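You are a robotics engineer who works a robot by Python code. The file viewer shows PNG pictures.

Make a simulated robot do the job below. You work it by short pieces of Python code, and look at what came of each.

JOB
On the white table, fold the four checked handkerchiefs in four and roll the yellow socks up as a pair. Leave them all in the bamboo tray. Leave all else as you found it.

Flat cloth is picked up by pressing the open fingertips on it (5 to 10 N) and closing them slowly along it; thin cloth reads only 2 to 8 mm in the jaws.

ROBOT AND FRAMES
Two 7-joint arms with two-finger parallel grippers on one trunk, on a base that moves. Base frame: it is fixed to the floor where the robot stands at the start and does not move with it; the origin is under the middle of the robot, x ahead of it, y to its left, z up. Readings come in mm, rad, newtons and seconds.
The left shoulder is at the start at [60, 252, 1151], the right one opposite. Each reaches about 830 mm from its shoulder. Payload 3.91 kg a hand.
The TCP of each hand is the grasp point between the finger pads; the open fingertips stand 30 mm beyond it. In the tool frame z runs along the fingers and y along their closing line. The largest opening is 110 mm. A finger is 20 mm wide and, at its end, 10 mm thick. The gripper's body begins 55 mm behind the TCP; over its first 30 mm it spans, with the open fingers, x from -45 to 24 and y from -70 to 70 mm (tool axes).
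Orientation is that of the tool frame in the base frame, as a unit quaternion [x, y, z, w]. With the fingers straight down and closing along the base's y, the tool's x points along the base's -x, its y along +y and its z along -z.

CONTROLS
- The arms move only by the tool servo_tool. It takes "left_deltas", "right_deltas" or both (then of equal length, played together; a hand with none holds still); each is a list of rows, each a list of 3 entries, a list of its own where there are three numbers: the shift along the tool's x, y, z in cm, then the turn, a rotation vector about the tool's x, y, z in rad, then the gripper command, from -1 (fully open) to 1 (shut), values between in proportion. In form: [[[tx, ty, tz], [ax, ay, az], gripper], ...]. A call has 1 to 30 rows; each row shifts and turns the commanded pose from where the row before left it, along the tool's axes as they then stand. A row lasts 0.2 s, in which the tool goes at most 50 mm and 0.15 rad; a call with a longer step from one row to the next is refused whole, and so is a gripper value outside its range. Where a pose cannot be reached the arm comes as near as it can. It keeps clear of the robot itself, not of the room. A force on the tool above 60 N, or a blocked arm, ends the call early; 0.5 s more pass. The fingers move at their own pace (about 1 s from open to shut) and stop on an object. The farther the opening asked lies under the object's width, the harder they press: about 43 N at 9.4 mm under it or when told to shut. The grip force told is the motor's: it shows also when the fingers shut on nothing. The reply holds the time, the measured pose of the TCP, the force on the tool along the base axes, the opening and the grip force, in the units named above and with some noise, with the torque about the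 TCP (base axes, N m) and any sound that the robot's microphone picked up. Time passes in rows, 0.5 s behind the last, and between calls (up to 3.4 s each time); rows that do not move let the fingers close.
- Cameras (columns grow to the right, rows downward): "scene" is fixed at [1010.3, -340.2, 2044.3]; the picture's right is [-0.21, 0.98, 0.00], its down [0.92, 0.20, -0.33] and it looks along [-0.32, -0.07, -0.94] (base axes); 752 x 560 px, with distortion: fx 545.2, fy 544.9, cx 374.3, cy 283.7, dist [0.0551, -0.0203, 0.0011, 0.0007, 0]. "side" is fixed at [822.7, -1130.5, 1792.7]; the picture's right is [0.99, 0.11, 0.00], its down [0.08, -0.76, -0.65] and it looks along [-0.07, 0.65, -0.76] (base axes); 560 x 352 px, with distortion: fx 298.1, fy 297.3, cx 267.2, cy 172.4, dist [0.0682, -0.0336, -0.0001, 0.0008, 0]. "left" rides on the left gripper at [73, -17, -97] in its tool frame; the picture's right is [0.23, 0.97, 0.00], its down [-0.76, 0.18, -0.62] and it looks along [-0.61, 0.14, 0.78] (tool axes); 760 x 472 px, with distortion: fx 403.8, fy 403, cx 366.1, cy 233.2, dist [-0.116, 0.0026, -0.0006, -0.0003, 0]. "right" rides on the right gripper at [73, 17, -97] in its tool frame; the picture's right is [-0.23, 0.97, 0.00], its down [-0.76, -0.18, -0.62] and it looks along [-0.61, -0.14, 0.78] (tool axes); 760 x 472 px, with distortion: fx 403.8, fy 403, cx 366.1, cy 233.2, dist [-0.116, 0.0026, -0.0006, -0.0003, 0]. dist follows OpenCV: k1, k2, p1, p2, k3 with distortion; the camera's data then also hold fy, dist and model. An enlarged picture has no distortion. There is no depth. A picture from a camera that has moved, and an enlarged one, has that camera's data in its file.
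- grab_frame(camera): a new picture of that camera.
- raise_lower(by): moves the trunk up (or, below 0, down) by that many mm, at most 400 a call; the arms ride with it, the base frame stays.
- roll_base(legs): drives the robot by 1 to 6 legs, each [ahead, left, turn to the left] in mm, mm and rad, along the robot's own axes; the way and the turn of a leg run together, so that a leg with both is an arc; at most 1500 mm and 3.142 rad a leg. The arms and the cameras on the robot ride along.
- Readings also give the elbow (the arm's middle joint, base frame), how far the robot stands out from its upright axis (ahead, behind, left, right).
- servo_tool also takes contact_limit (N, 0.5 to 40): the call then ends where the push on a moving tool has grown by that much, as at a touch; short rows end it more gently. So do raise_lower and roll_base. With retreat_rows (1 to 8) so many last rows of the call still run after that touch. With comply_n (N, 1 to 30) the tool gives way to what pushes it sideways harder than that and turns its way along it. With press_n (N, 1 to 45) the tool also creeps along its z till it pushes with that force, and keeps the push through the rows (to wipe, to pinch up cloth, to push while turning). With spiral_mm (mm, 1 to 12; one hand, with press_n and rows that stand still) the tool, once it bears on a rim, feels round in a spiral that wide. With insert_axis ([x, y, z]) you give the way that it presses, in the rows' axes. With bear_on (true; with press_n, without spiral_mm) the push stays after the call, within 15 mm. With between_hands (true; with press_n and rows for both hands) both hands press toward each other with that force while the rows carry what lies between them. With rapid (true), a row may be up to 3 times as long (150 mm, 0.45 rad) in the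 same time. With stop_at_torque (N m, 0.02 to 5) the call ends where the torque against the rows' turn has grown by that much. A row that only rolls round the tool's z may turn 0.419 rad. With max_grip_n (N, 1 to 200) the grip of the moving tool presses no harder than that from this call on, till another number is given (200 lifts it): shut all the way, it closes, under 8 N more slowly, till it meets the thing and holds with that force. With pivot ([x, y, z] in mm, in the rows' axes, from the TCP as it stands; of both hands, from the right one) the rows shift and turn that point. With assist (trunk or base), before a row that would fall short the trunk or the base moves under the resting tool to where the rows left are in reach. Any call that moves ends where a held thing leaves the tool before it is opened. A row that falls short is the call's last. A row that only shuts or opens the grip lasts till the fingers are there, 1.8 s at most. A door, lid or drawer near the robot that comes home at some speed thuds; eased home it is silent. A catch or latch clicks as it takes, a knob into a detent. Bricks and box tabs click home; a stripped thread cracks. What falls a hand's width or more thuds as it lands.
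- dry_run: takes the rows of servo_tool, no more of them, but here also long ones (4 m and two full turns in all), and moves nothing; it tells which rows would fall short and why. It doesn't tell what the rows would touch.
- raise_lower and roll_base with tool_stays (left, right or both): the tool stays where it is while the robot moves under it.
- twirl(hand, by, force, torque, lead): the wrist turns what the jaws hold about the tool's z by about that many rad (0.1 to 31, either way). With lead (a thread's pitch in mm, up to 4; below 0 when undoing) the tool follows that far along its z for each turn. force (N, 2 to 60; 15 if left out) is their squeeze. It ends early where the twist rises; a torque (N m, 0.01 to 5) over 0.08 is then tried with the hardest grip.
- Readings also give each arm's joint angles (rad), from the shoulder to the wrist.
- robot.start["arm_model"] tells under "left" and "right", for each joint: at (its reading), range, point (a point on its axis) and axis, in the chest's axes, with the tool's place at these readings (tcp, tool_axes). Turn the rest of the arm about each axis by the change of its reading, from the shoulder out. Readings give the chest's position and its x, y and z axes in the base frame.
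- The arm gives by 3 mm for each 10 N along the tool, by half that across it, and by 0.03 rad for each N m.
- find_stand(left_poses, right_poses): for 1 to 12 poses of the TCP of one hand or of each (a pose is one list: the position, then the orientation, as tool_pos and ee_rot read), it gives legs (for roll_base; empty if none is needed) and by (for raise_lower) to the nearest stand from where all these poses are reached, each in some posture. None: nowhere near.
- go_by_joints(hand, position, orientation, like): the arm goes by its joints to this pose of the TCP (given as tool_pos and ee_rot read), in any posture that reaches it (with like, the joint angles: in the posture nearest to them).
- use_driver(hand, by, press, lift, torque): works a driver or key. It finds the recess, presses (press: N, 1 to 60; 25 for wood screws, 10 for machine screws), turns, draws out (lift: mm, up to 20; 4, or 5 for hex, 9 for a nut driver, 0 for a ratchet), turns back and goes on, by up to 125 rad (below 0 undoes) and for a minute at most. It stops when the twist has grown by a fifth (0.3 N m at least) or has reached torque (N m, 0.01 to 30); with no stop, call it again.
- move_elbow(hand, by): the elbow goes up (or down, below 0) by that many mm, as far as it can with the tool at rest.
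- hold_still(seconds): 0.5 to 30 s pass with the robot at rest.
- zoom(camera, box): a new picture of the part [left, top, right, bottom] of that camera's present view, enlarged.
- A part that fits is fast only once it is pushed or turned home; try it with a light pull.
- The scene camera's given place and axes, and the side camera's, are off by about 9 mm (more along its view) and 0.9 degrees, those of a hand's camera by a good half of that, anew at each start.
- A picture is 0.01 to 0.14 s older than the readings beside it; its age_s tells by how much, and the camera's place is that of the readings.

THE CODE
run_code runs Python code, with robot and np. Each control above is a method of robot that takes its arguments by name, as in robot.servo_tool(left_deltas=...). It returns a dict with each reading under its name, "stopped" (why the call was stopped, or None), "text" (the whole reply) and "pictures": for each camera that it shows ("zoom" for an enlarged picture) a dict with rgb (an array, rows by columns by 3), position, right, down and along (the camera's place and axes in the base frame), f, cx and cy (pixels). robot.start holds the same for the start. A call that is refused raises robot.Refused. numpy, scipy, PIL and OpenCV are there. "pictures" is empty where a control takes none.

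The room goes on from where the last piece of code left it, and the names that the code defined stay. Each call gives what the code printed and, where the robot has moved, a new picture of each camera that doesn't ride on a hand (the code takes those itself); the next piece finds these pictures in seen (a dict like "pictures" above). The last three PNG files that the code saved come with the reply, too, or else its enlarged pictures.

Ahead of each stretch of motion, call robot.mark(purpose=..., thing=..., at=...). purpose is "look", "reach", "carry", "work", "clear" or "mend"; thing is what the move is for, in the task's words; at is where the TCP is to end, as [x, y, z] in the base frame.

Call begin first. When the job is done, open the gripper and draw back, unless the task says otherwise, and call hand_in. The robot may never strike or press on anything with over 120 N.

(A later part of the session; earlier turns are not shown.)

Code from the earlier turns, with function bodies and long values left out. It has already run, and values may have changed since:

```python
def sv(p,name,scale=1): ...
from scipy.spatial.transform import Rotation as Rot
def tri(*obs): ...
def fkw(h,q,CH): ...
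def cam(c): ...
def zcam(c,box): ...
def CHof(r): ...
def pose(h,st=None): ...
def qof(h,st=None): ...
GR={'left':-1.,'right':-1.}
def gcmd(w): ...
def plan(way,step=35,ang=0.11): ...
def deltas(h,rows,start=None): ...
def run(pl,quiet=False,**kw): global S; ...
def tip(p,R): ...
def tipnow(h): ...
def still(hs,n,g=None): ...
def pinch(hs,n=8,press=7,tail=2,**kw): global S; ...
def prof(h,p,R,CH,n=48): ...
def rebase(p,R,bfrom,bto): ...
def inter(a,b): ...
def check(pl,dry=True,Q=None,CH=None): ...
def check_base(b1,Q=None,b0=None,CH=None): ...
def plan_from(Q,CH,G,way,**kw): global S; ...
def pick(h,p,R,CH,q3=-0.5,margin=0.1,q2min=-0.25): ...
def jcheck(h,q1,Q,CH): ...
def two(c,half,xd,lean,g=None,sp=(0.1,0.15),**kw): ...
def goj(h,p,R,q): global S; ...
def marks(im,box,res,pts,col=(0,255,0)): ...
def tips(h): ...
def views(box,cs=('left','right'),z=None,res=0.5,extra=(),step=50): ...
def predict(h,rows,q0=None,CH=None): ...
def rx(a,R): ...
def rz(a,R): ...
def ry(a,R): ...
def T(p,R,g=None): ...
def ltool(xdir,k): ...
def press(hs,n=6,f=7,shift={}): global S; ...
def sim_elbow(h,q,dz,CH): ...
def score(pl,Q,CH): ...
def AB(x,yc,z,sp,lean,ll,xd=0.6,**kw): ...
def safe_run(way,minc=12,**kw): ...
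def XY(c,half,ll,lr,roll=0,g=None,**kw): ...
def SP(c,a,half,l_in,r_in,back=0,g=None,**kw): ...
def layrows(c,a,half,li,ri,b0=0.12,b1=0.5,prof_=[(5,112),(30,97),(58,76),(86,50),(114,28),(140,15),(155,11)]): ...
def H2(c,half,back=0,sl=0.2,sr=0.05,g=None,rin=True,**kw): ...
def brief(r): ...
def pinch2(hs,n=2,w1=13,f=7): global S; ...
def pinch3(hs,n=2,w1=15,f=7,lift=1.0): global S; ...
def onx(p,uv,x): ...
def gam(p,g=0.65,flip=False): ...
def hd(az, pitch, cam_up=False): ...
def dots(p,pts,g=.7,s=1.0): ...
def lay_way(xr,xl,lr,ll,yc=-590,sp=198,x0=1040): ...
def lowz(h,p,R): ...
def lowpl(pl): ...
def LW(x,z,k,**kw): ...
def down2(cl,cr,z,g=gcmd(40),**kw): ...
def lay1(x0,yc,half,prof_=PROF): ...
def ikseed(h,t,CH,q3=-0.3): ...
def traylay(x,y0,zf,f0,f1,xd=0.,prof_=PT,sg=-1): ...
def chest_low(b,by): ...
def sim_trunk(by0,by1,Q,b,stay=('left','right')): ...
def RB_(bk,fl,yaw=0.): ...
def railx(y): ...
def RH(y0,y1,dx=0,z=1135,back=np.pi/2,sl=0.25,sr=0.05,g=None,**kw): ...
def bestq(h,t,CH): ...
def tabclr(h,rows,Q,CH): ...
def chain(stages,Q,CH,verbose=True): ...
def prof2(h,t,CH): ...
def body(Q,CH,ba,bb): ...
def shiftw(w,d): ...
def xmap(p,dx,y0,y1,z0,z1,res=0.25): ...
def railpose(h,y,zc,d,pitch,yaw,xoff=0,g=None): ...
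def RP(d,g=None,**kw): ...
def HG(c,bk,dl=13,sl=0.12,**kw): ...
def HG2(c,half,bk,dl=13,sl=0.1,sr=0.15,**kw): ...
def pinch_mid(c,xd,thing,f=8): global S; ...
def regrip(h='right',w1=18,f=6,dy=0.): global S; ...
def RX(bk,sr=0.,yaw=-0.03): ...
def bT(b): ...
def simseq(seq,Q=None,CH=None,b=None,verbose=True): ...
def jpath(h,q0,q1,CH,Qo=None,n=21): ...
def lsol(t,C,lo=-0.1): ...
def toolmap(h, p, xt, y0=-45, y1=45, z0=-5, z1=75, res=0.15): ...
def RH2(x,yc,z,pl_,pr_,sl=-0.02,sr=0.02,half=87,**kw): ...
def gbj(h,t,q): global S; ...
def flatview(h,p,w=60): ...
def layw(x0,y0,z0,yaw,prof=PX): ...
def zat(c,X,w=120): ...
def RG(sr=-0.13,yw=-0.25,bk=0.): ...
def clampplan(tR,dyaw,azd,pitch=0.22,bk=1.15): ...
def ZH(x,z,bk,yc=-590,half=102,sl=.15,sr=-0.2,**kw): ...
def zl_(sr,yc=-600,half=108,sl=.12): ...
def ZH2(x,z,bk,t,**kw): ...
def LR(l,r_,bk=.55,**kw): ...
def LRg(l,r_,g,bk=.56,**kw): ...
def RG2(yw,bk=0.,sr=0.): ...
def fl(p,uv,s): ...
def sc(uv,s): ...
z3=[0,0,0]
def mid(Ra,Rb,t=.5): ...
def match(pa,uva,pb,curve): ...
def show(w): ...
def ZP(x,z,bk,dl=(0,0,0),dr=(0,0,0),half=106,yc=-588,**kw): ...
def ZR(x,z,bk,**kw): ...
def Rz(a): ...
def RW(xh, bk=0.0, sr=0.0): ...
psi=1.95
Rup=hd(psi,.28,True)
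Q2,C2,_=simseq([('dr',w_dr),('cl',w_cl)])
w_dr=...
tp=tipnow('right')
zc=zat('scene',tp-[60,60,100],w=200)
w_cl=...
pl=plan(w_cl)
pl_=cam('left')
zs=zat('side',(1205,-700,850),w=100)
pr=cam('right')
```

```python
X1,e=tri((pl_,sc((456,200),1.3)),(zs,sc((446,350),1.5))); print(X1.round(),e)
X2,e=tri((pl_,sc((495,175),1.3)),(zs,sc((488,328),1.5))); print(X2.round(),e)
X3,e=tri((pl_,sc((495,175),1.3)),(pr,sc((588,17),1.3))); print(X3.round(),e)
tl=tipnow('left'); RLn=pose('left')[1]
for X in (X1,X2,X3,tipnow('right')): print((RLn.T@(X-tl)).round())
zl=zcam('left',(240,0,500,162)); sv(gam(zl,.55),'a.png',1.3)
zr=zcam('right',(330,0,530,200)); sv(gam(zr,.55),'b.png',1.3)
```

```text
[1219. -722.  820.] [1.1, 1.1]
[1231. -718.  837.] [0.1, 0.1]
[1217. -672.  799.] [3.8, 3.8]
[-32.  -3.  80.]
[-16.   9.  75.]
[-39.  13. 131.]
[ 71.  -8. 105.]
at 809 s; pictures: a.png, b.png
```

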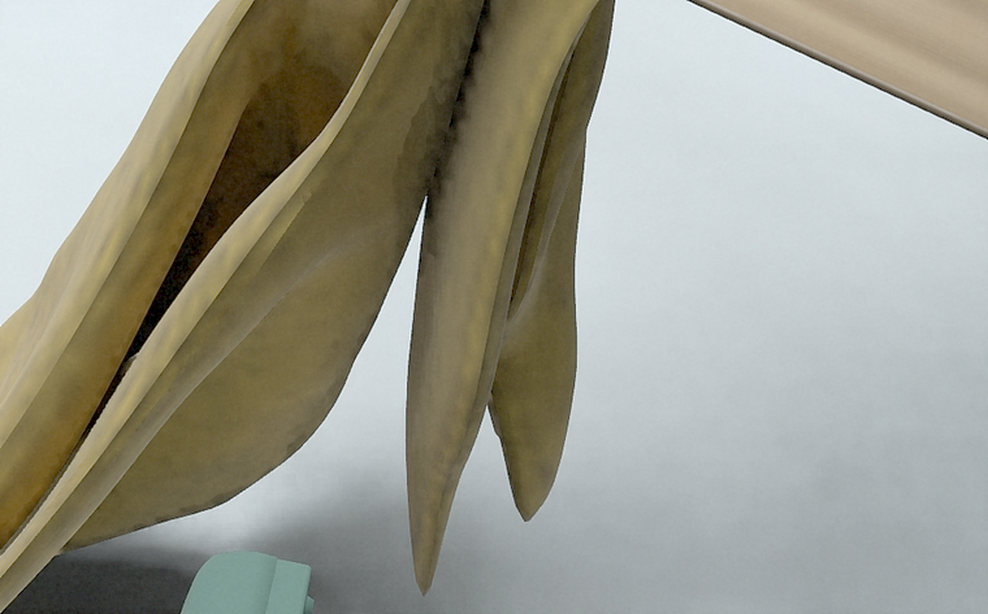

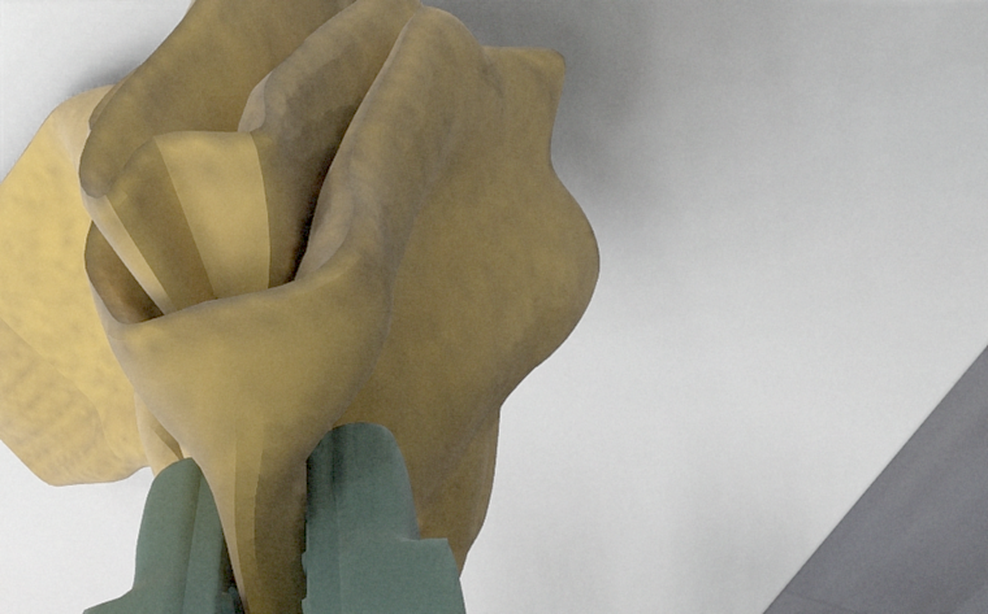

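```python
print(tri((zl,sc((528,520),1.3)),(zr,sc((563,55),1.3))), tri((zl,sc((425,595),1.3)),(zr,sc((598,255),1.3))))
RL4=RLn@Rz(-.1)
tg=tl+RLn@np.array([-11,5.5,123])
w=[dict(left=T(tl+RLn@np.array([-11,5.5,45]),RL4),step=18),dict(left=T(tg,RL4),step=14)]
check(plan(w))
robot.mark(purpose='reach',thing='yellow socks',at=[float(v) for v in T(tg,RL4)[0].round()])
r=safe_run(w,minc=25)
pl_=cam('left'); sv(gam(pl_,.6),'a.png',1.3)
zs=zat('side',(1205,-700,850),w=100); sv(gam(zs,.7),'b.png',1.5)
pr=cam('right'); sv(gam(pr,.6),'c.png',1.3)
```

```text
(array([1217.91, -672.48,  797.8 ]), [3.0, 3.0]) (array([1224.1 , -707.53,  803.75]), [9.1, 9.1])
left 9 rows; min clear 128 hand-postG @0; max err 0; end q [ 0.66 -0.12 -0.62  1.49  0.89 -0.69  2.39] elb [ 1527. -1065.   860.]
  arms apart 96 @8
dry: every row is in reach
clear/err {'left': (128, 0)}
t 811.1 stopped: None {'stops so far': 1}
  left tip [1209.5 -675.   827.9] F [-0.6, 0.3, -0.3] Mx_tool -0.03 w 38.9 g 0.1 elb [ 1537. -1051.   860.] q [ 0.63 -0.16 -0.56  1.48  0.87 -0.73  2.33] clr 158 wrist-postG
  right tip [1195.9 -675.5  912.3] F [0.6, -0.3, 0.5] Mx_tool 0.11 w 7.4 g 24.5 elb [1459. -388. 1034.] q [ 1.31  0.81 -0.89  1.93  1.26 -1.43 -1.08] clr 75 fore-postW
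at 811 s; pictures: scene, side, a.png, b.png, c.png
```

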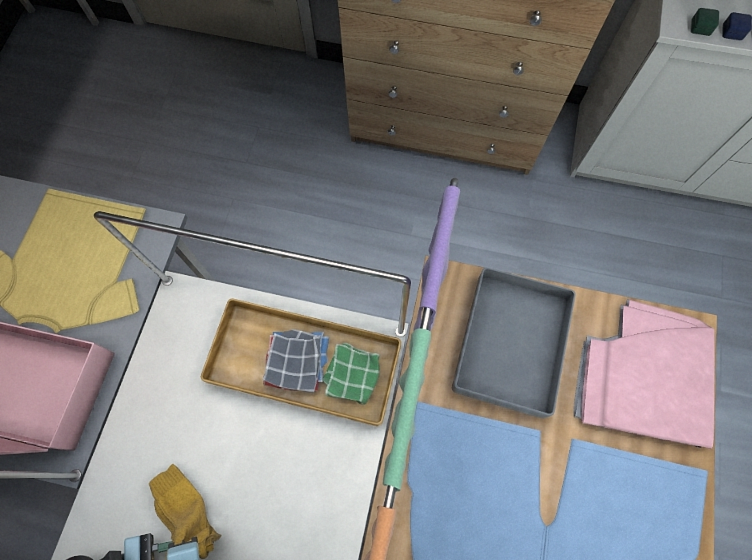

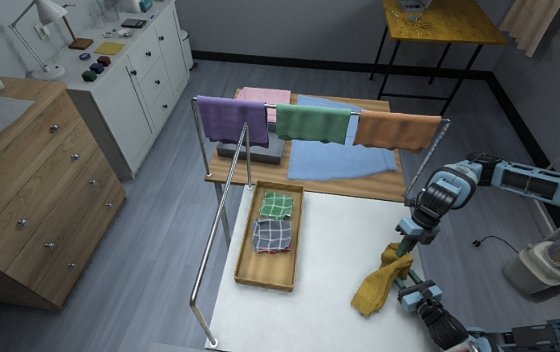

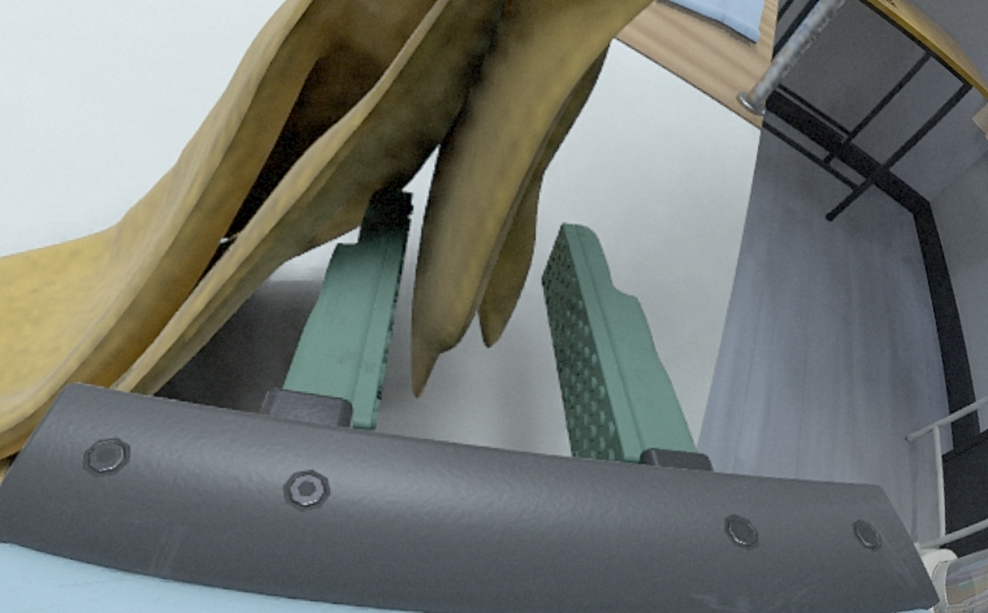

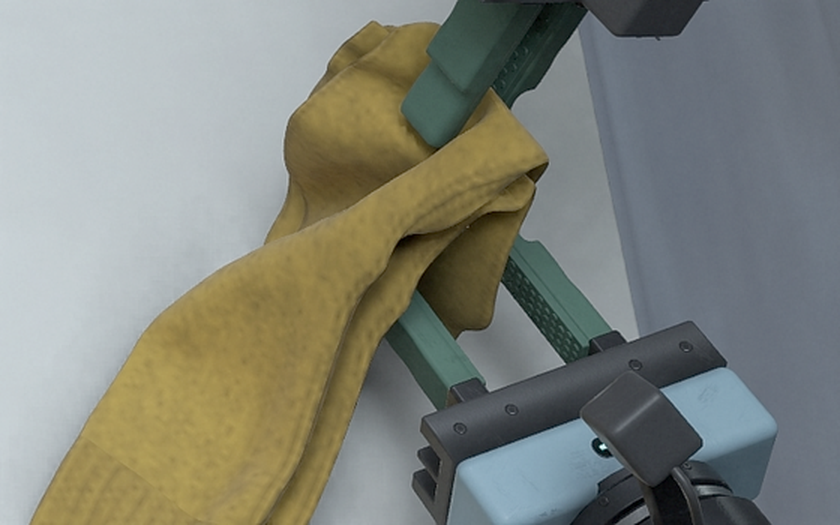

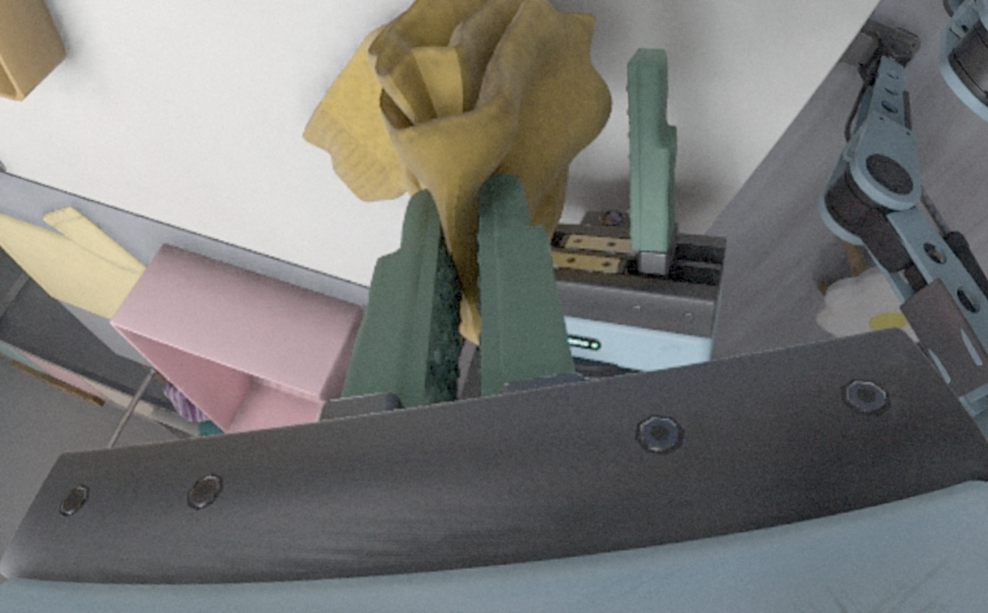

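```python
tl=tipnow('left'); RLn=pose('left')[1]
for a,b_ in [((425,595),(417,397)),((528,520),(490,346))]:
    X,e=tri((zl,sc(a,1.3)),(pl_,sc(b_,1.3))); print(X.round(),e,(RLn.T@(X-tl)).round())
X,e=tri((zs,sc((488,328),1.5)),(pl_,sc((463,343),1.3))); print(X.round(),e,(RLn.T@(X-tl)).round())
```

```text
[1218. -721.  815.] [0.5, 0.5] [-24. -11. -41.]
[1227. -702.  823.] [0.6, 0.6] [-14.   5. -29.]
[1222. -728.  857.] [1.3, 1.3] [ 14.  -7. -60.]
at 811 s; pictures: none, as the robot has not moved
```

```python
r=run(plan([dict(left=(None,None,gcmd(18)),n=3)]),quiet=True)
S=robot.servo_tool(left_deltas=[[z3,z3,1.]]*4,max_grip_n=200); GR['left']=1.; brief(S)
pl_=cam('left'); sv(gam(pl_,.6),'a.png',1.3)
Rl1=hd(psi,.2,True)
w_ld=[dict(left=T((1205,-680,872),hd(psi,.25,True)),right=T((1148,-697,915),RW(psi,.3,.22)),step=14)]
w_rel=[dict(right=(None,None,gcmd(30)),n=3),dict(right=T((1150,-680,965),RW(psi,.4,.25)),step=18),dict(right=T((1130,-590,975),RW(psi,.45,.3)),left=T((1180,-700,915),Rl1),step=25),dict(right=T((1110,-545,960),RW(psi,.45,.4)),left=T((1155,-720,950),Rl1),step=25)]
simseq([('lead',w_ld),('rel',w_rel)])
```

```text
t 813.7 stopped: None {'stops so far': 1}
  left tip [1209.6 -674.9  827.8] F [-0.4, 0.3, -0.3] Mx_tool -0.02 w 3.7 g 43.3 elb [ 1537. -1051.   860.] q [ 0.63 -0.16 -0.56  1.48  0.87 -0.73  2.33] clr 159 wrist-postG
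  right tip [1196.  -675.4  912.2] F [0.4, -0.3, 0.3] Mx_tool 0.10 w 7.4 g 23.8 elb [1459. -388. 1034.] q [ 1.31  0.81 -0.89  1.93  1.26 -1.43 -1.08] clr 75 fore-postW
lead     | l clr 151 wrist-postG tab 53 err 0 q6min -0.74 q4 1.51-1.58 end q3 -0.62 q5 0.84 q7 2.40 | r clr 71 elbow-postW tab 220 err 0 q6min -1.50 q4 1.70-1.87 end q3 -0.95 q5 1.23 q7 -1.13 | apart 69 n 4
rel      | l clr 87 wrist-postG tab 65 err 0 q6min -0.87 q4 1.58-1.64 end q3 -0.52 q5 0.95 q7 2.46 | r clr -11 fore-towel tab 225 err 0 q6min -1.50 q4 1.42-1.80 end q3 -0.71 q5 1.57 q7 -1.63 | apart 69 n 13
at 814 s; pictures: scene, side, a.png
```

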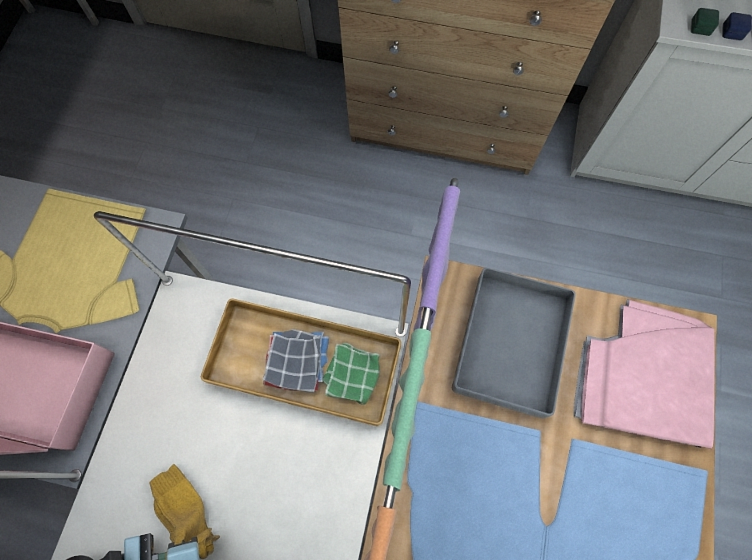

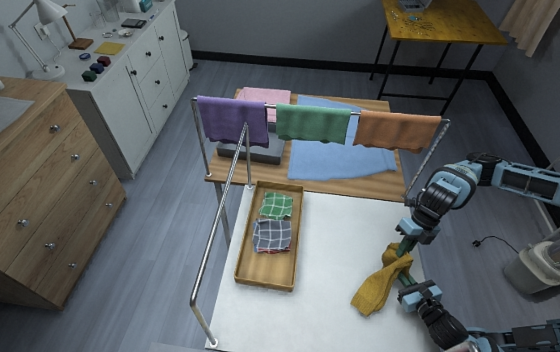

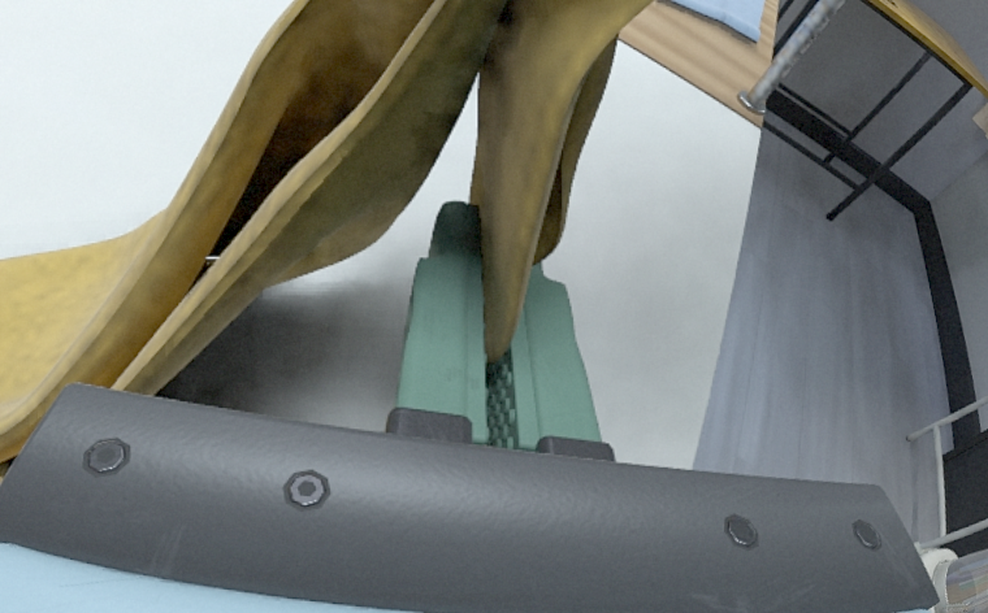

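```python
w_rel=[dict(right=(None,None,gcmd(30)),n=3),dict(right=T((1160,-682,960),RW(psi,.42,.22)),step=18),dict(right=T((1170,-640,995),RW(psi,.6,.15)),left=T((1185,-700,910),Rl1),step=25),dict(right=T((1165,-610,1000),RW(psi,.7,.1)),left=T((1160,-725,945),Rl1),step=25)]
simseq([('lead',w_ld),('rel',w_rel)])
check(plan(w_ld+w_rel))
```

```text
lead     | l clr 151 wrist-postG tab 53 err 0 q6min -0.74 q4 1.51-1.58 end q3 -0.62 q5 0.84 q7 2.40 | r clr 71 elbow-postW tab 220 err 0 q6min -1.50 q4 1.70-1.87 end q3 -0.95 q5 1.23 q7 -1.13 | apart 69 n 4
rel      | l clr 88 wrist-postG tab 67 err 0 q6min -0.86 q4 1.58-1.66 end q3 -0.52 q5 0.95 q7 2.45 | r clr 58 fore-postW tab 225 err 0 q6min -1.50 q4 1.70-2.08 end q3 -0.74 q5 1.16 q7 -1.12 | apart 69 n 11
left 15 rows; min clear 89 wrist-postG @14; max err 0; end q [ 0.82 -0.04 -0.52  1.66  0.95 -0.86  2.45] elb [ 1477. -1089.   878.]
right 15 rows; min clear 58 fore-postW @13; max err 0; end q [ 1.29  1.02 -0.74  2.08  1.16 -1.24 -1.12] elb [1505. -341. 1068.]
  arms apart 70 @3
dry: every row is in reach
at 815 s; pictures: scene, side
```

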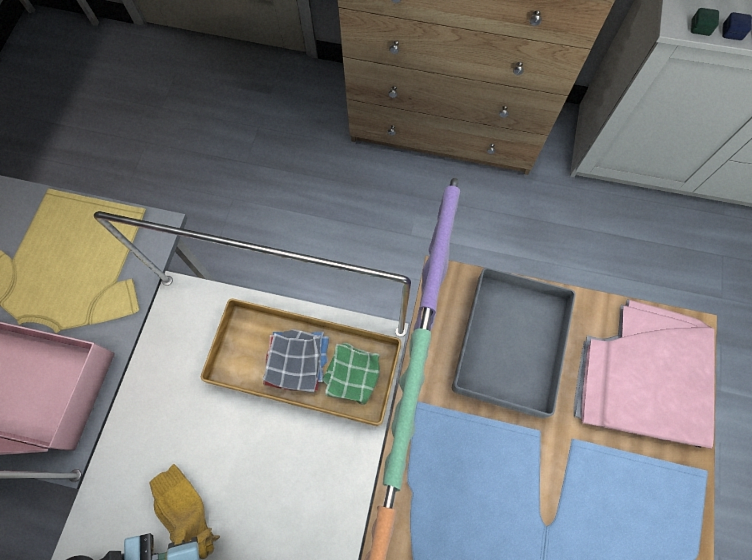

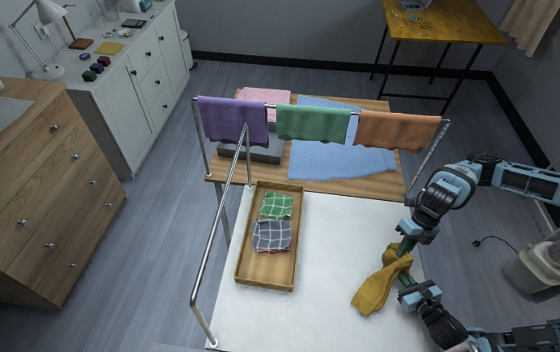

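```python
w_rel=[dict(right=(None,None,gcmd(30)),n=3),dict(right=T((1160,-682,960),RW(psi,.42,.22)),step=18),dict(right=T((1170,-640,998),RW(psi,.6,.15)),left=T((1197,-690,905),Rl1),step=25),dict(right=T((1170,-600,1005),RW(psi,.7,.1)),left=T((1188,-700,940),Rl1),step=25)]
robot.mark(purpose='work',thing='yellow socks',at=[1199,-727,946])
r=safe_run(w_ld+w_rel,minc=25)
def look3(w=150):
    global pl_,pr,zs,zc
    c=tipnow('left')-30*pose('left')[1][:,2]
    pr=cam('right'); zs=zat('side',c-[30,20,60],w=w); zc=zat('scene',c-[50,20,50],w=w*1.25); pl_=cam('left')
    sv(gam(zs,.75),'a.png',1.5); sv(gam(zc,.75),'b.png',1.2); sv(np.hstack([gam(pr,.65),gam(pl_,.65)]),'c.png')
look3()
```

```text
clear/err {'left': (126, 0), 'right': (55, 0)}
t 818.7 stopped: None {'stops so far': 1}
  left tip [1188.8 -699.9  940.1] F [-0.5, 0.1, -0.7] Mx_tool -0.05 w 3.7 g 43.0 elb [ 1507. -1059.   868.] q [ 0.73 -0.14 -0.51  1.71  0.82 -0.9   2.46] clr 127 wrist-postG
  right tip [1170.2 -600.3 1005.3] F [0.2, -0.6, 0.6] Mx_tool -0.00 w 30.3 g 0.0 elb [1513. -336. 1071.] q [ 1.28  1.05 -0.71  2.09  1.2  -1.24 -1.14] clr 55 fore-postW
at 819 s; pictures: scene, side, a.png, b.png, c.png
```

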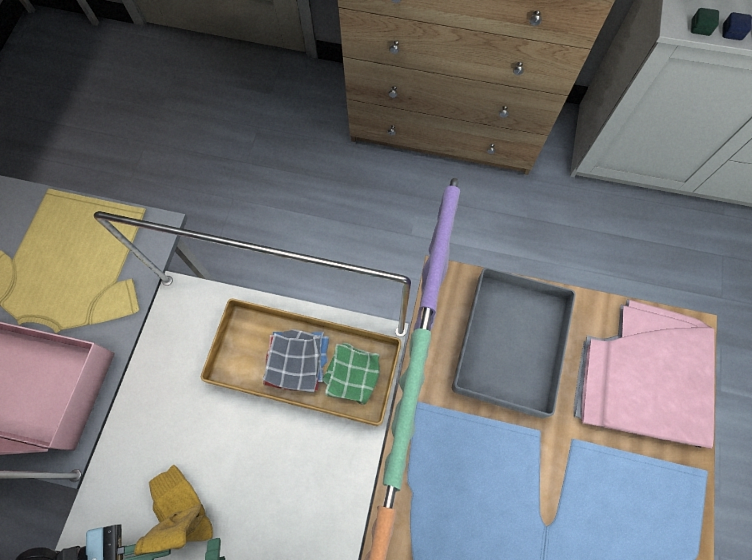

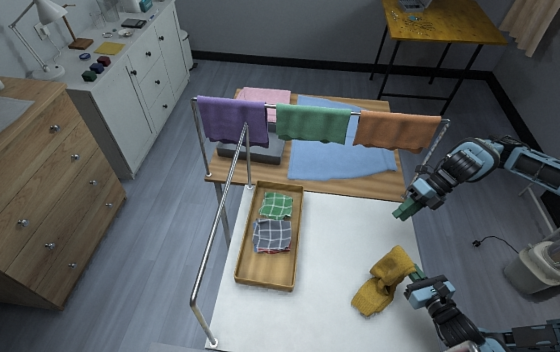

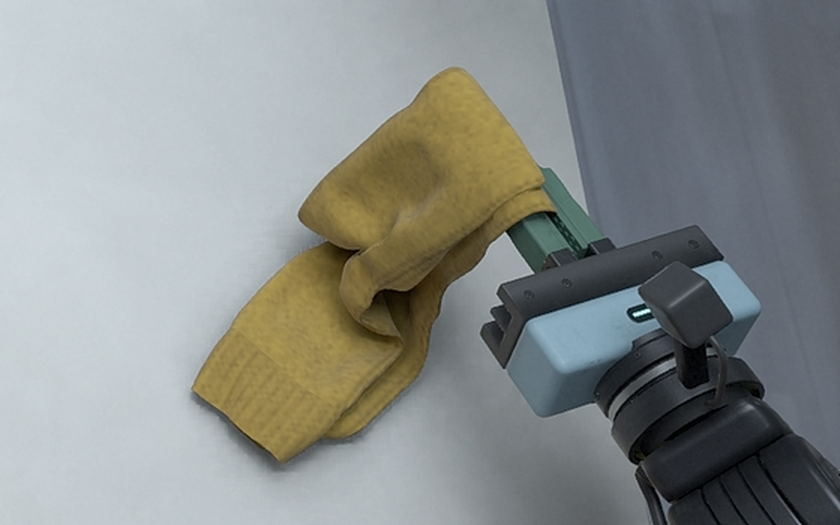

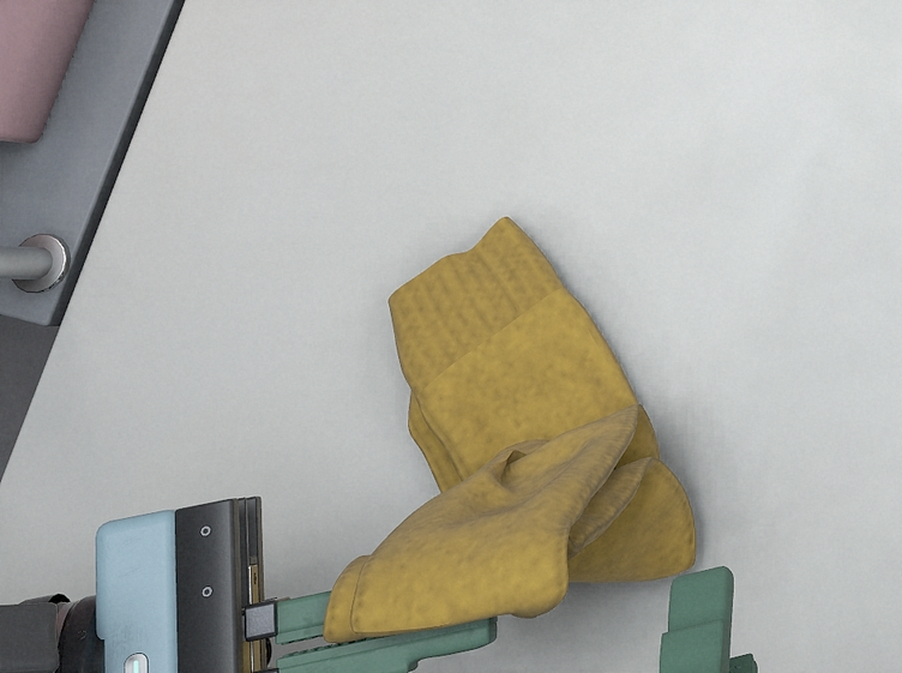

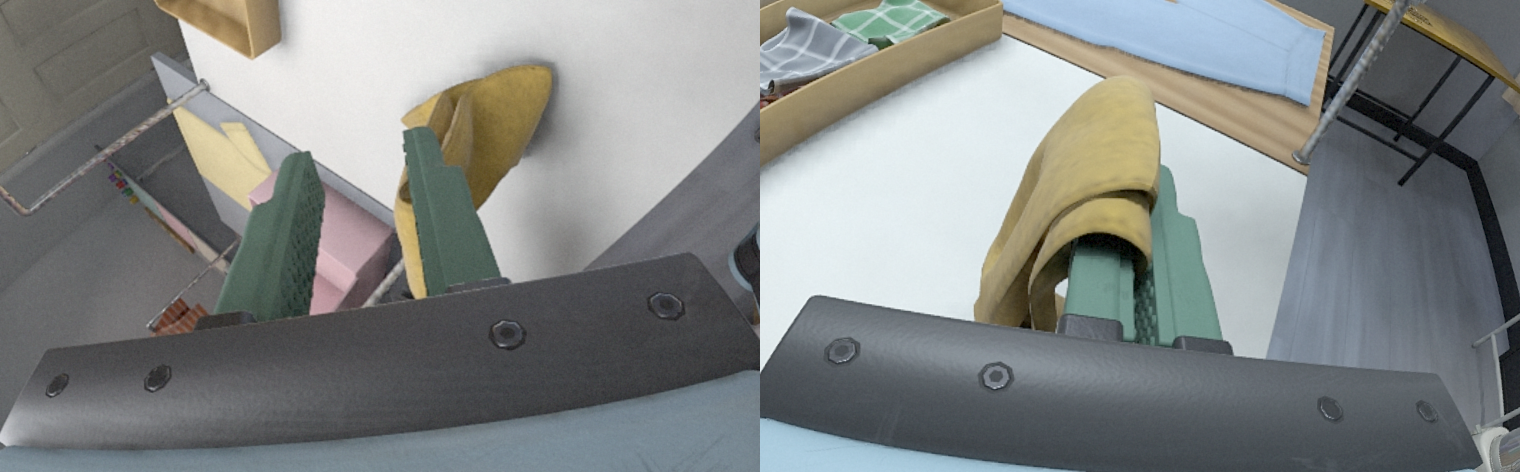

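```python
def roll(a,step=.2,g=None):
    global S
    n=int(np.ceil(abs(a)/step)); g0=GR['left']; g1=g0 if g is None else g
    S=robot.servo_tool(left_deltas=[[z3,[0,0,float(a/n)],float(g0+(g1-g0)*(i+1)/n)] for i in range(n)]); GR['left']=g1; brief(S); return S
roll(2.8)
look3()
```

```text
t 822.1 stopped: None {'stops so far': 1}
  left tip [1188.3 -700.3  940.3] F [-0.7, 0.1, -0.6] Mx_tool 0.07 w 3.7 g 43.3 elb [ 1372. -1191.   972.] q [ 1.29  0.32 -1.29  1.7   0.6  -0.32  0.68] clr 116 fore-postG
  right tip [1170.2 -600.3 1005.4] F [0.2, -0.3, 0.5] Mx_tool 0.02 w 30.3 g 0.1 elb [1514. -336. 1072.] q [ 1.28  1.05 -0.71  2.09  1.2  -1.24 -1.14] clr 55 fore-postW
at 824 s; pictures: scene, side, a.png, b.png, c.png
```

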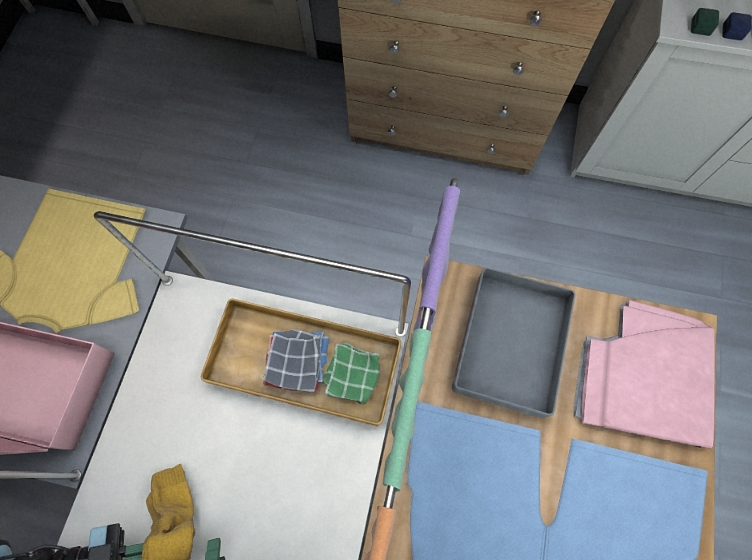

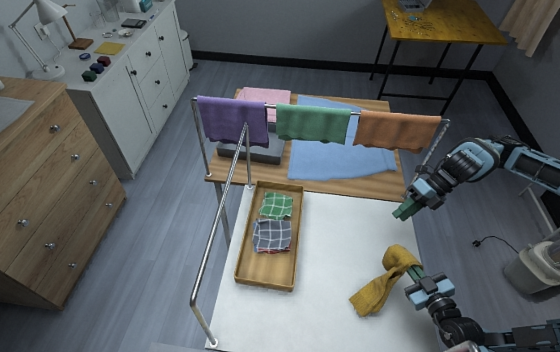

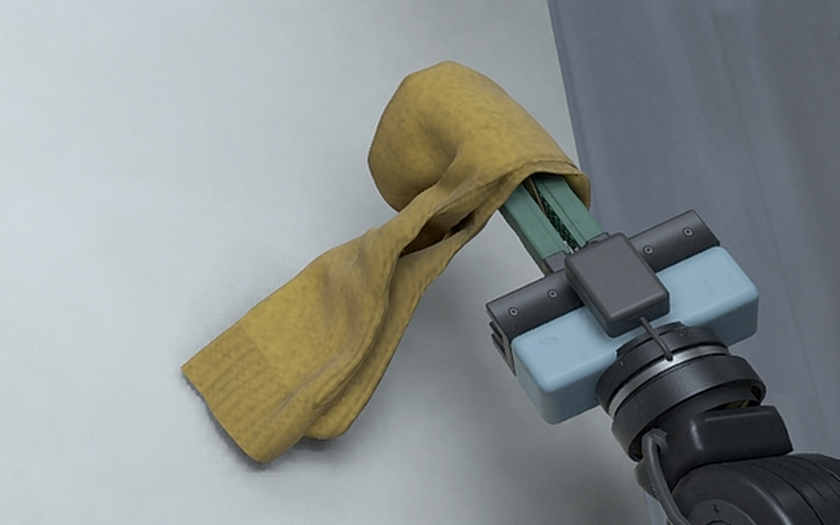

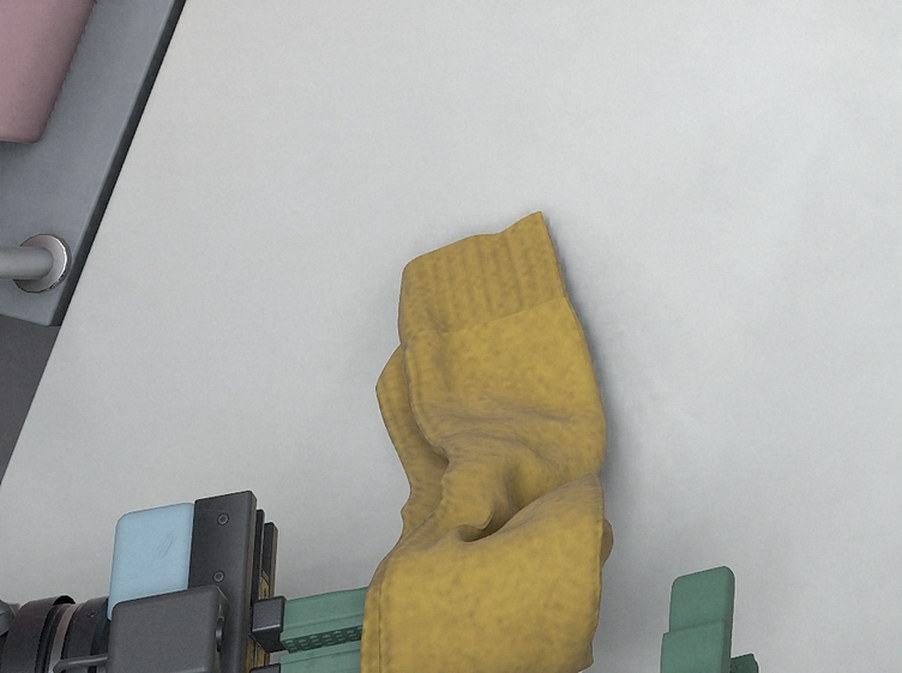

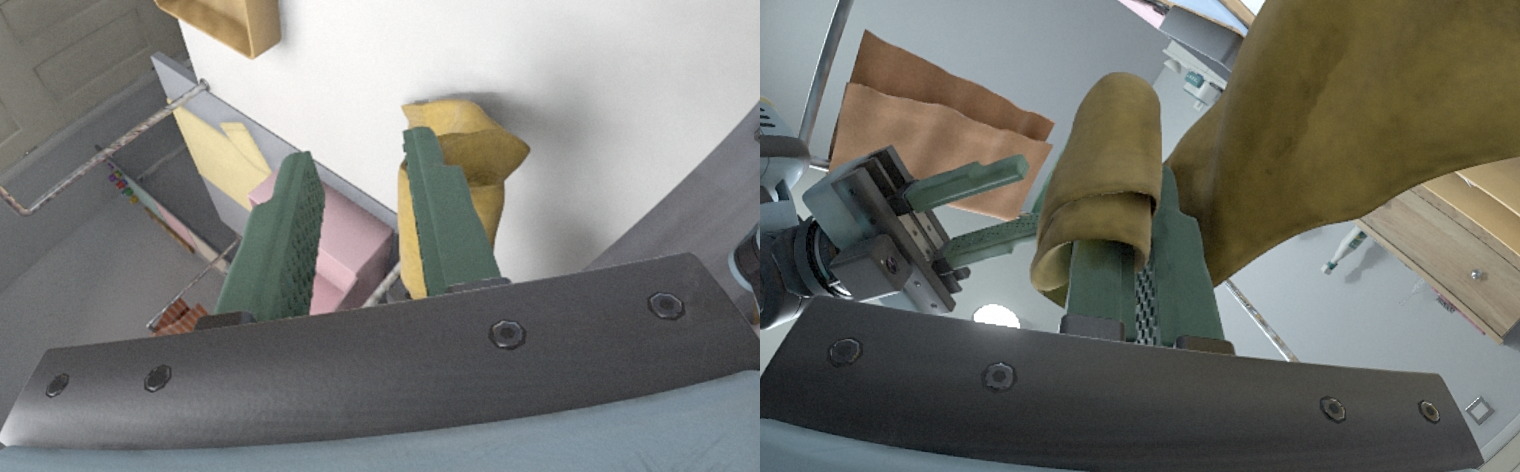

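```python
def axis_pose(h='left'):
    p,R=pose(h); z=R[:,2]; az=np.arctan2(z[1],z[0]); pt=np.arcsin(-z[2]); M=hd(az,pt,True).T@R
    return tipnow(h),az,pt,np.arctan2(M[1,0],M[0,0])
def spin(keys,step=.14):
    # keys: list of (tip,az,pitch,dphi) reached one after another
    t0,a0,p0,f0=axis_pose(); rows=[]
    for t1,a1,p1,df in keys:
        t1=np.array(t1,float); n=max(1,int(np.ceil(max(np.hypot(abs(df),np.hypot(a1-a0,p1-p0)*1.5)/step,np.linalg.norm(t1-t0)/15))))
        for i in range(1,n+1):
            s=i/n; R=hd(a0+(a1-a0)*s,p0+(p1-p0)*s,True)@Rz(f0+df*s); rows.append((t0+(t1-t0)*s-30*R[:,2],R,GR['left']))
        t0,a0,p0,f0=t1,a1,p1,f0+df
    return {'left':rows}
def trace(pl,ev=5):
    o=predict('left',pl['left'])
    for i in list(range(ev-1,len(o),ev))+[len(o)-1]:
        k=o[i]; p,R,_=fkw('left',k[0],CHof(S)); ae=Rot.from_matrix(R.T@pl['left'][i][1]).magnitude()
        print('  ',i,k[0].round(2),k[1].round(),'%d %s'%k[2],'err %.0f %.2f'%(k[3],ae))
print(axis_pose())
t0,a0,p0,f0=axis_pose()
for tp_,az,pt in [((1188,-700,940),1.95,.2),((1188,-690,945),1.95,.1)]:
    print(tp_,az,pt); trace(spin([(tp_,az,pt,1.5),(tp_,az,pt,7)]),6)
```

```text
(array([1188.33, -700.27,  940.32]), np.float64(1.946256017780487), np.float64(0.20398814796451492), np.float64(2.7997244284278375))
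(1188, -700, 940) 1.95 0.2
   5 [ 1.42  0.34 -1.46  1.7   0.27 -0.26  0.33] [ 1351. -1197.  1005.] 108 fore-postG err 0 0.00
   11 [ 1.54  0.35 -1.6   1.7  -0.1  -0.25 -0.03] [ 1336. -1197.  1033.] 102 fore-postG err 0 0.00
   17 [ 1.67  0.33 -1.76  1.7  -0.46 -0.29 -0.38] [ 1322. -1192.  1067.] 95 fore-postG err 0 0.00
   23 [ 1.84  0.28 -1.98  1.7  -0.74 -0.4  -0.76] [ 1307. -1177.  1115.] 88 fore-postG err 0 0.00
   29 [ 2.04  0.16 -2.25  1.7  -0.87 -0.58 -1.24] [ 1298. -1141.  1174.] 83 fore-postG err 0 0.00
   35 [ 2.21 -0.01 -2.49  1.7  -0.87 -0.77 -1.81] [ 1304. -1090.  1225.] 87 fore-postG err 0 0.00
   41 [ 2.23 -0.03 -2.52  1.7  -0.86 -0.8  -2.62] [ 1306. -1082.  1230.] 88 fore-postG err 0 0.00
   47 [ 2.41 -0.24 -2.54  1.63 -1.   -0.96 -2.95] [ 1337. -1017.  1284.] 118 fore-postG err 123 0.32
   53 [ 1.7   0.33 -1.71  1.68 -2.81  0.21 -2.95] [ 1318. -1192.  1080.] 82 fore-postG err 9 0.15
   59 [ 2.29  0.02 -2.22  1.72 -2.81  0.4  -2.95] [ 1311. -1093.  1259.] 100 fore-postG err 29 0.46
   60 [ 2.37 -0.07 -2.28  1.74 -2.82  0.47 -2.95] [ 1322. -1065.  1281.] 116 fore-postG err 32 0.50
(1188, -690, 945) 1.95 0.1
   5 [ 1.36  0.32 -1.41  1.68  0.21 -0.22  0.32] [ 1360. -1191.   989.] 111 fore-postG err 0 0.00
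   11 [ 1.39  0.32 -1.47  1.66 -0.22 -0.19 -0.05] [ 1356. -1188.   995.] 110 fore-postG err 0 0.00
   17 [ 1.5   0.32 -1.6   1.66 -0.6  -0.23 -0.42] [ 1341. -1189.  1021.] 103 fore-postG err 0 0.00
   23 [ 1.67  0.3  -1.81  1.66 -0.88 -0.35 -0.8 ] [ 1320. -1181.  1065.] 94 fore-postG err 0 0.00
   29 [ 1.87  0.22 -2.08  1.66 -0.98 -0.54 -1.32] [ 1303. -1157.  1123.] 86 fore-postG err 0 0.00
   35 [ 2.05  0.1  -2.32  1.66 -0.96 -0.73 -1.94] [ 1298. -1120.  1174.] 84 fore-postG err 0 0.00
   41 [ 2.18 -0.05 -2.52  1.66 -0.9  -0.9  -2.61] [ 1304. -1076.  1213.] 89 fore-postG err 0 0.00
   47 [ 2.18 -0.01 -2.52  1.54 -1.32 -0.73 -2.95] [ 1303. -1091.  1215.] 60 fore-postG err 14 0.24
   53 [ 1.67  0.31 -1.68  1.63 -2.81  0.14 -2.95] [ 1319. -1185.  1071.] 78 fore-postG err 14 0.21
   59 [ 2.27  0.01 -2.18  1.71 -2.82  0.43 -2.95] [ 1310. -1089.  1252.] 102 fore-postG err 33 0.53
   60 [ 2.41 -0.03 -2.32  1.7  -2.82  0.35 -2.95] [ 1324. -1081.  1292.] 98 fore-postG err 41 0.59
at 824 s; pictures: none, as the robot has not moved
```

```python
def sweep(q5e,q6e,q7e=None,step=.135):
    q0=qof('left'); CH=CHof(S); p0,R0,_=fkw('left',q0,CH); pm,Rm=pose('left'); dR=R0.T@Rm; dp=pm-p0
    q1=q0.copy(); q1[4]=q5e; q1[5]=q6e
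    if q7e is not None: q1[6]=q7e
    n=int(np.ceil((abs(q1[4]-q0[4])+abs(q1[6]-q0[6]))/step)); rows=[]
    for i in range(1,n+1):
        q=q0+(q1-q0)*i/n; q[5]=q0[5]+(q6e-q0[5])*min(1,i/6); p,R,_=fkw('left',q,CH); rows.append((p+dp,R@dR,GR['left']))
    return {'left':rows}
pl=sweep(-2.7,-.18); print(len(pl['left'])); trace(pl,4)
print([(r_[0]+30*r_[1][:,2]).round().tolist()+[round(float(np.arcsin(-r_[1][2,2])),2)] for r_ in pl['left'][::4]])
check(pl)
```

```text
25
   3 [ 1.24  0.3  -1.23  1.7   0.24 -0.24  0.46] [ 1380. -1187.   961.] 118 fore-postG err 0 0.00
   7 [ 1.22  0.3  -1.2   1.7  -0.07 -0.16  0.22] [ 1385. -1184.   954.] 119 fore-postG err 0 0.00
   11 [ 1.18  0.28 -1.15  1.7  -0.38 -0.1  -0.04] [ 1393. -1180.   945.] 121 hand-postG err 0 0.00
   15 [ 1.13  0.26 -1.08  1.7  -0.67  0.   -0.31] [ 1402. -1173.   934.] 118 hand-postG err 0 0.00
   19 [ 1.06  0.22 -1.    1.7  -0.94  0.15 -0.62] [ 1416. -1163.   919.] 124 wrist-postG err 0 0.00
   23 [ 1.    0.18 -0.92  1.7  -1.14  0.31 -0.99] [ 1430. -1151.   907.] 124 wrist-postG err 0 0.00
   24 [ 0.99  0.17 -0.9   1.7  -1.18  0.35 -1.1 ] [ 1432. -1149.   905.] 124 wrist-postG err 0 0.00
[[1182.0, -701.0, 948.0, 0.17], [1174.0, -702.0, 982.0, 0.01], [1172.0, -703.0, 1004.0, -0.09], [1177.0, -704.0, 1024.0, -0.18], [1190.0, -702.0, 1040.0, -0.25], [1209.0, -697.0, 1046.0, -0.28], [1229.0, -692.0, 1041.0, -0.26]]
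left 25 rows; min clear 117 fore-postG @0; max err 0; end q [ 0.99  0.17 -0.9   1.7  -1.18  0.35 -1.1 ] elb [ 1432. -1149.   905.]
  arms apart 157 @23
dry: every row is in reach
at 826 s; pictures: scene, side
```

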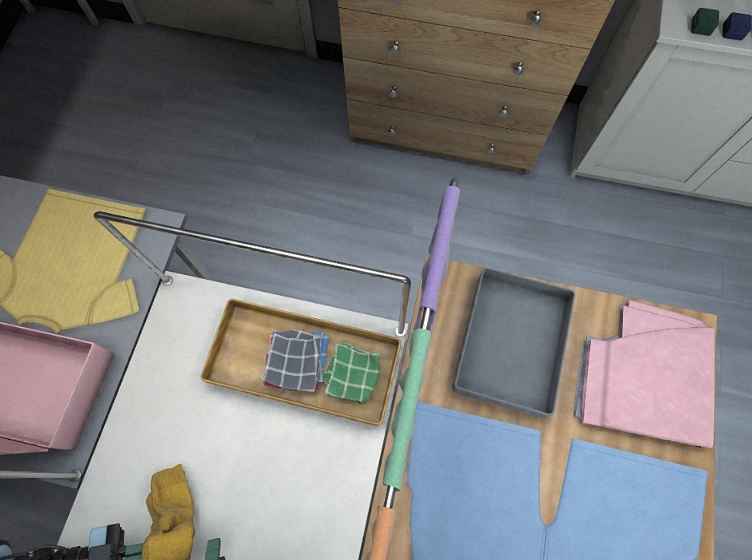

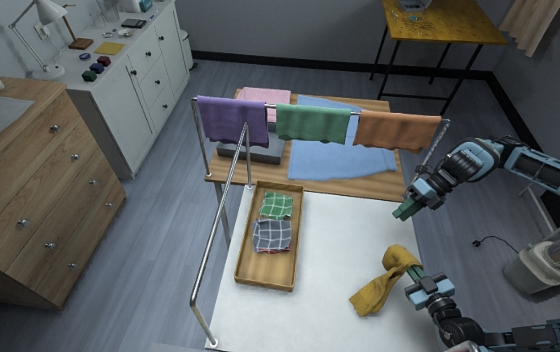

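```python
look3(300)
```

```text
at 826 s; pictures: a.png, b.png, c.png
```

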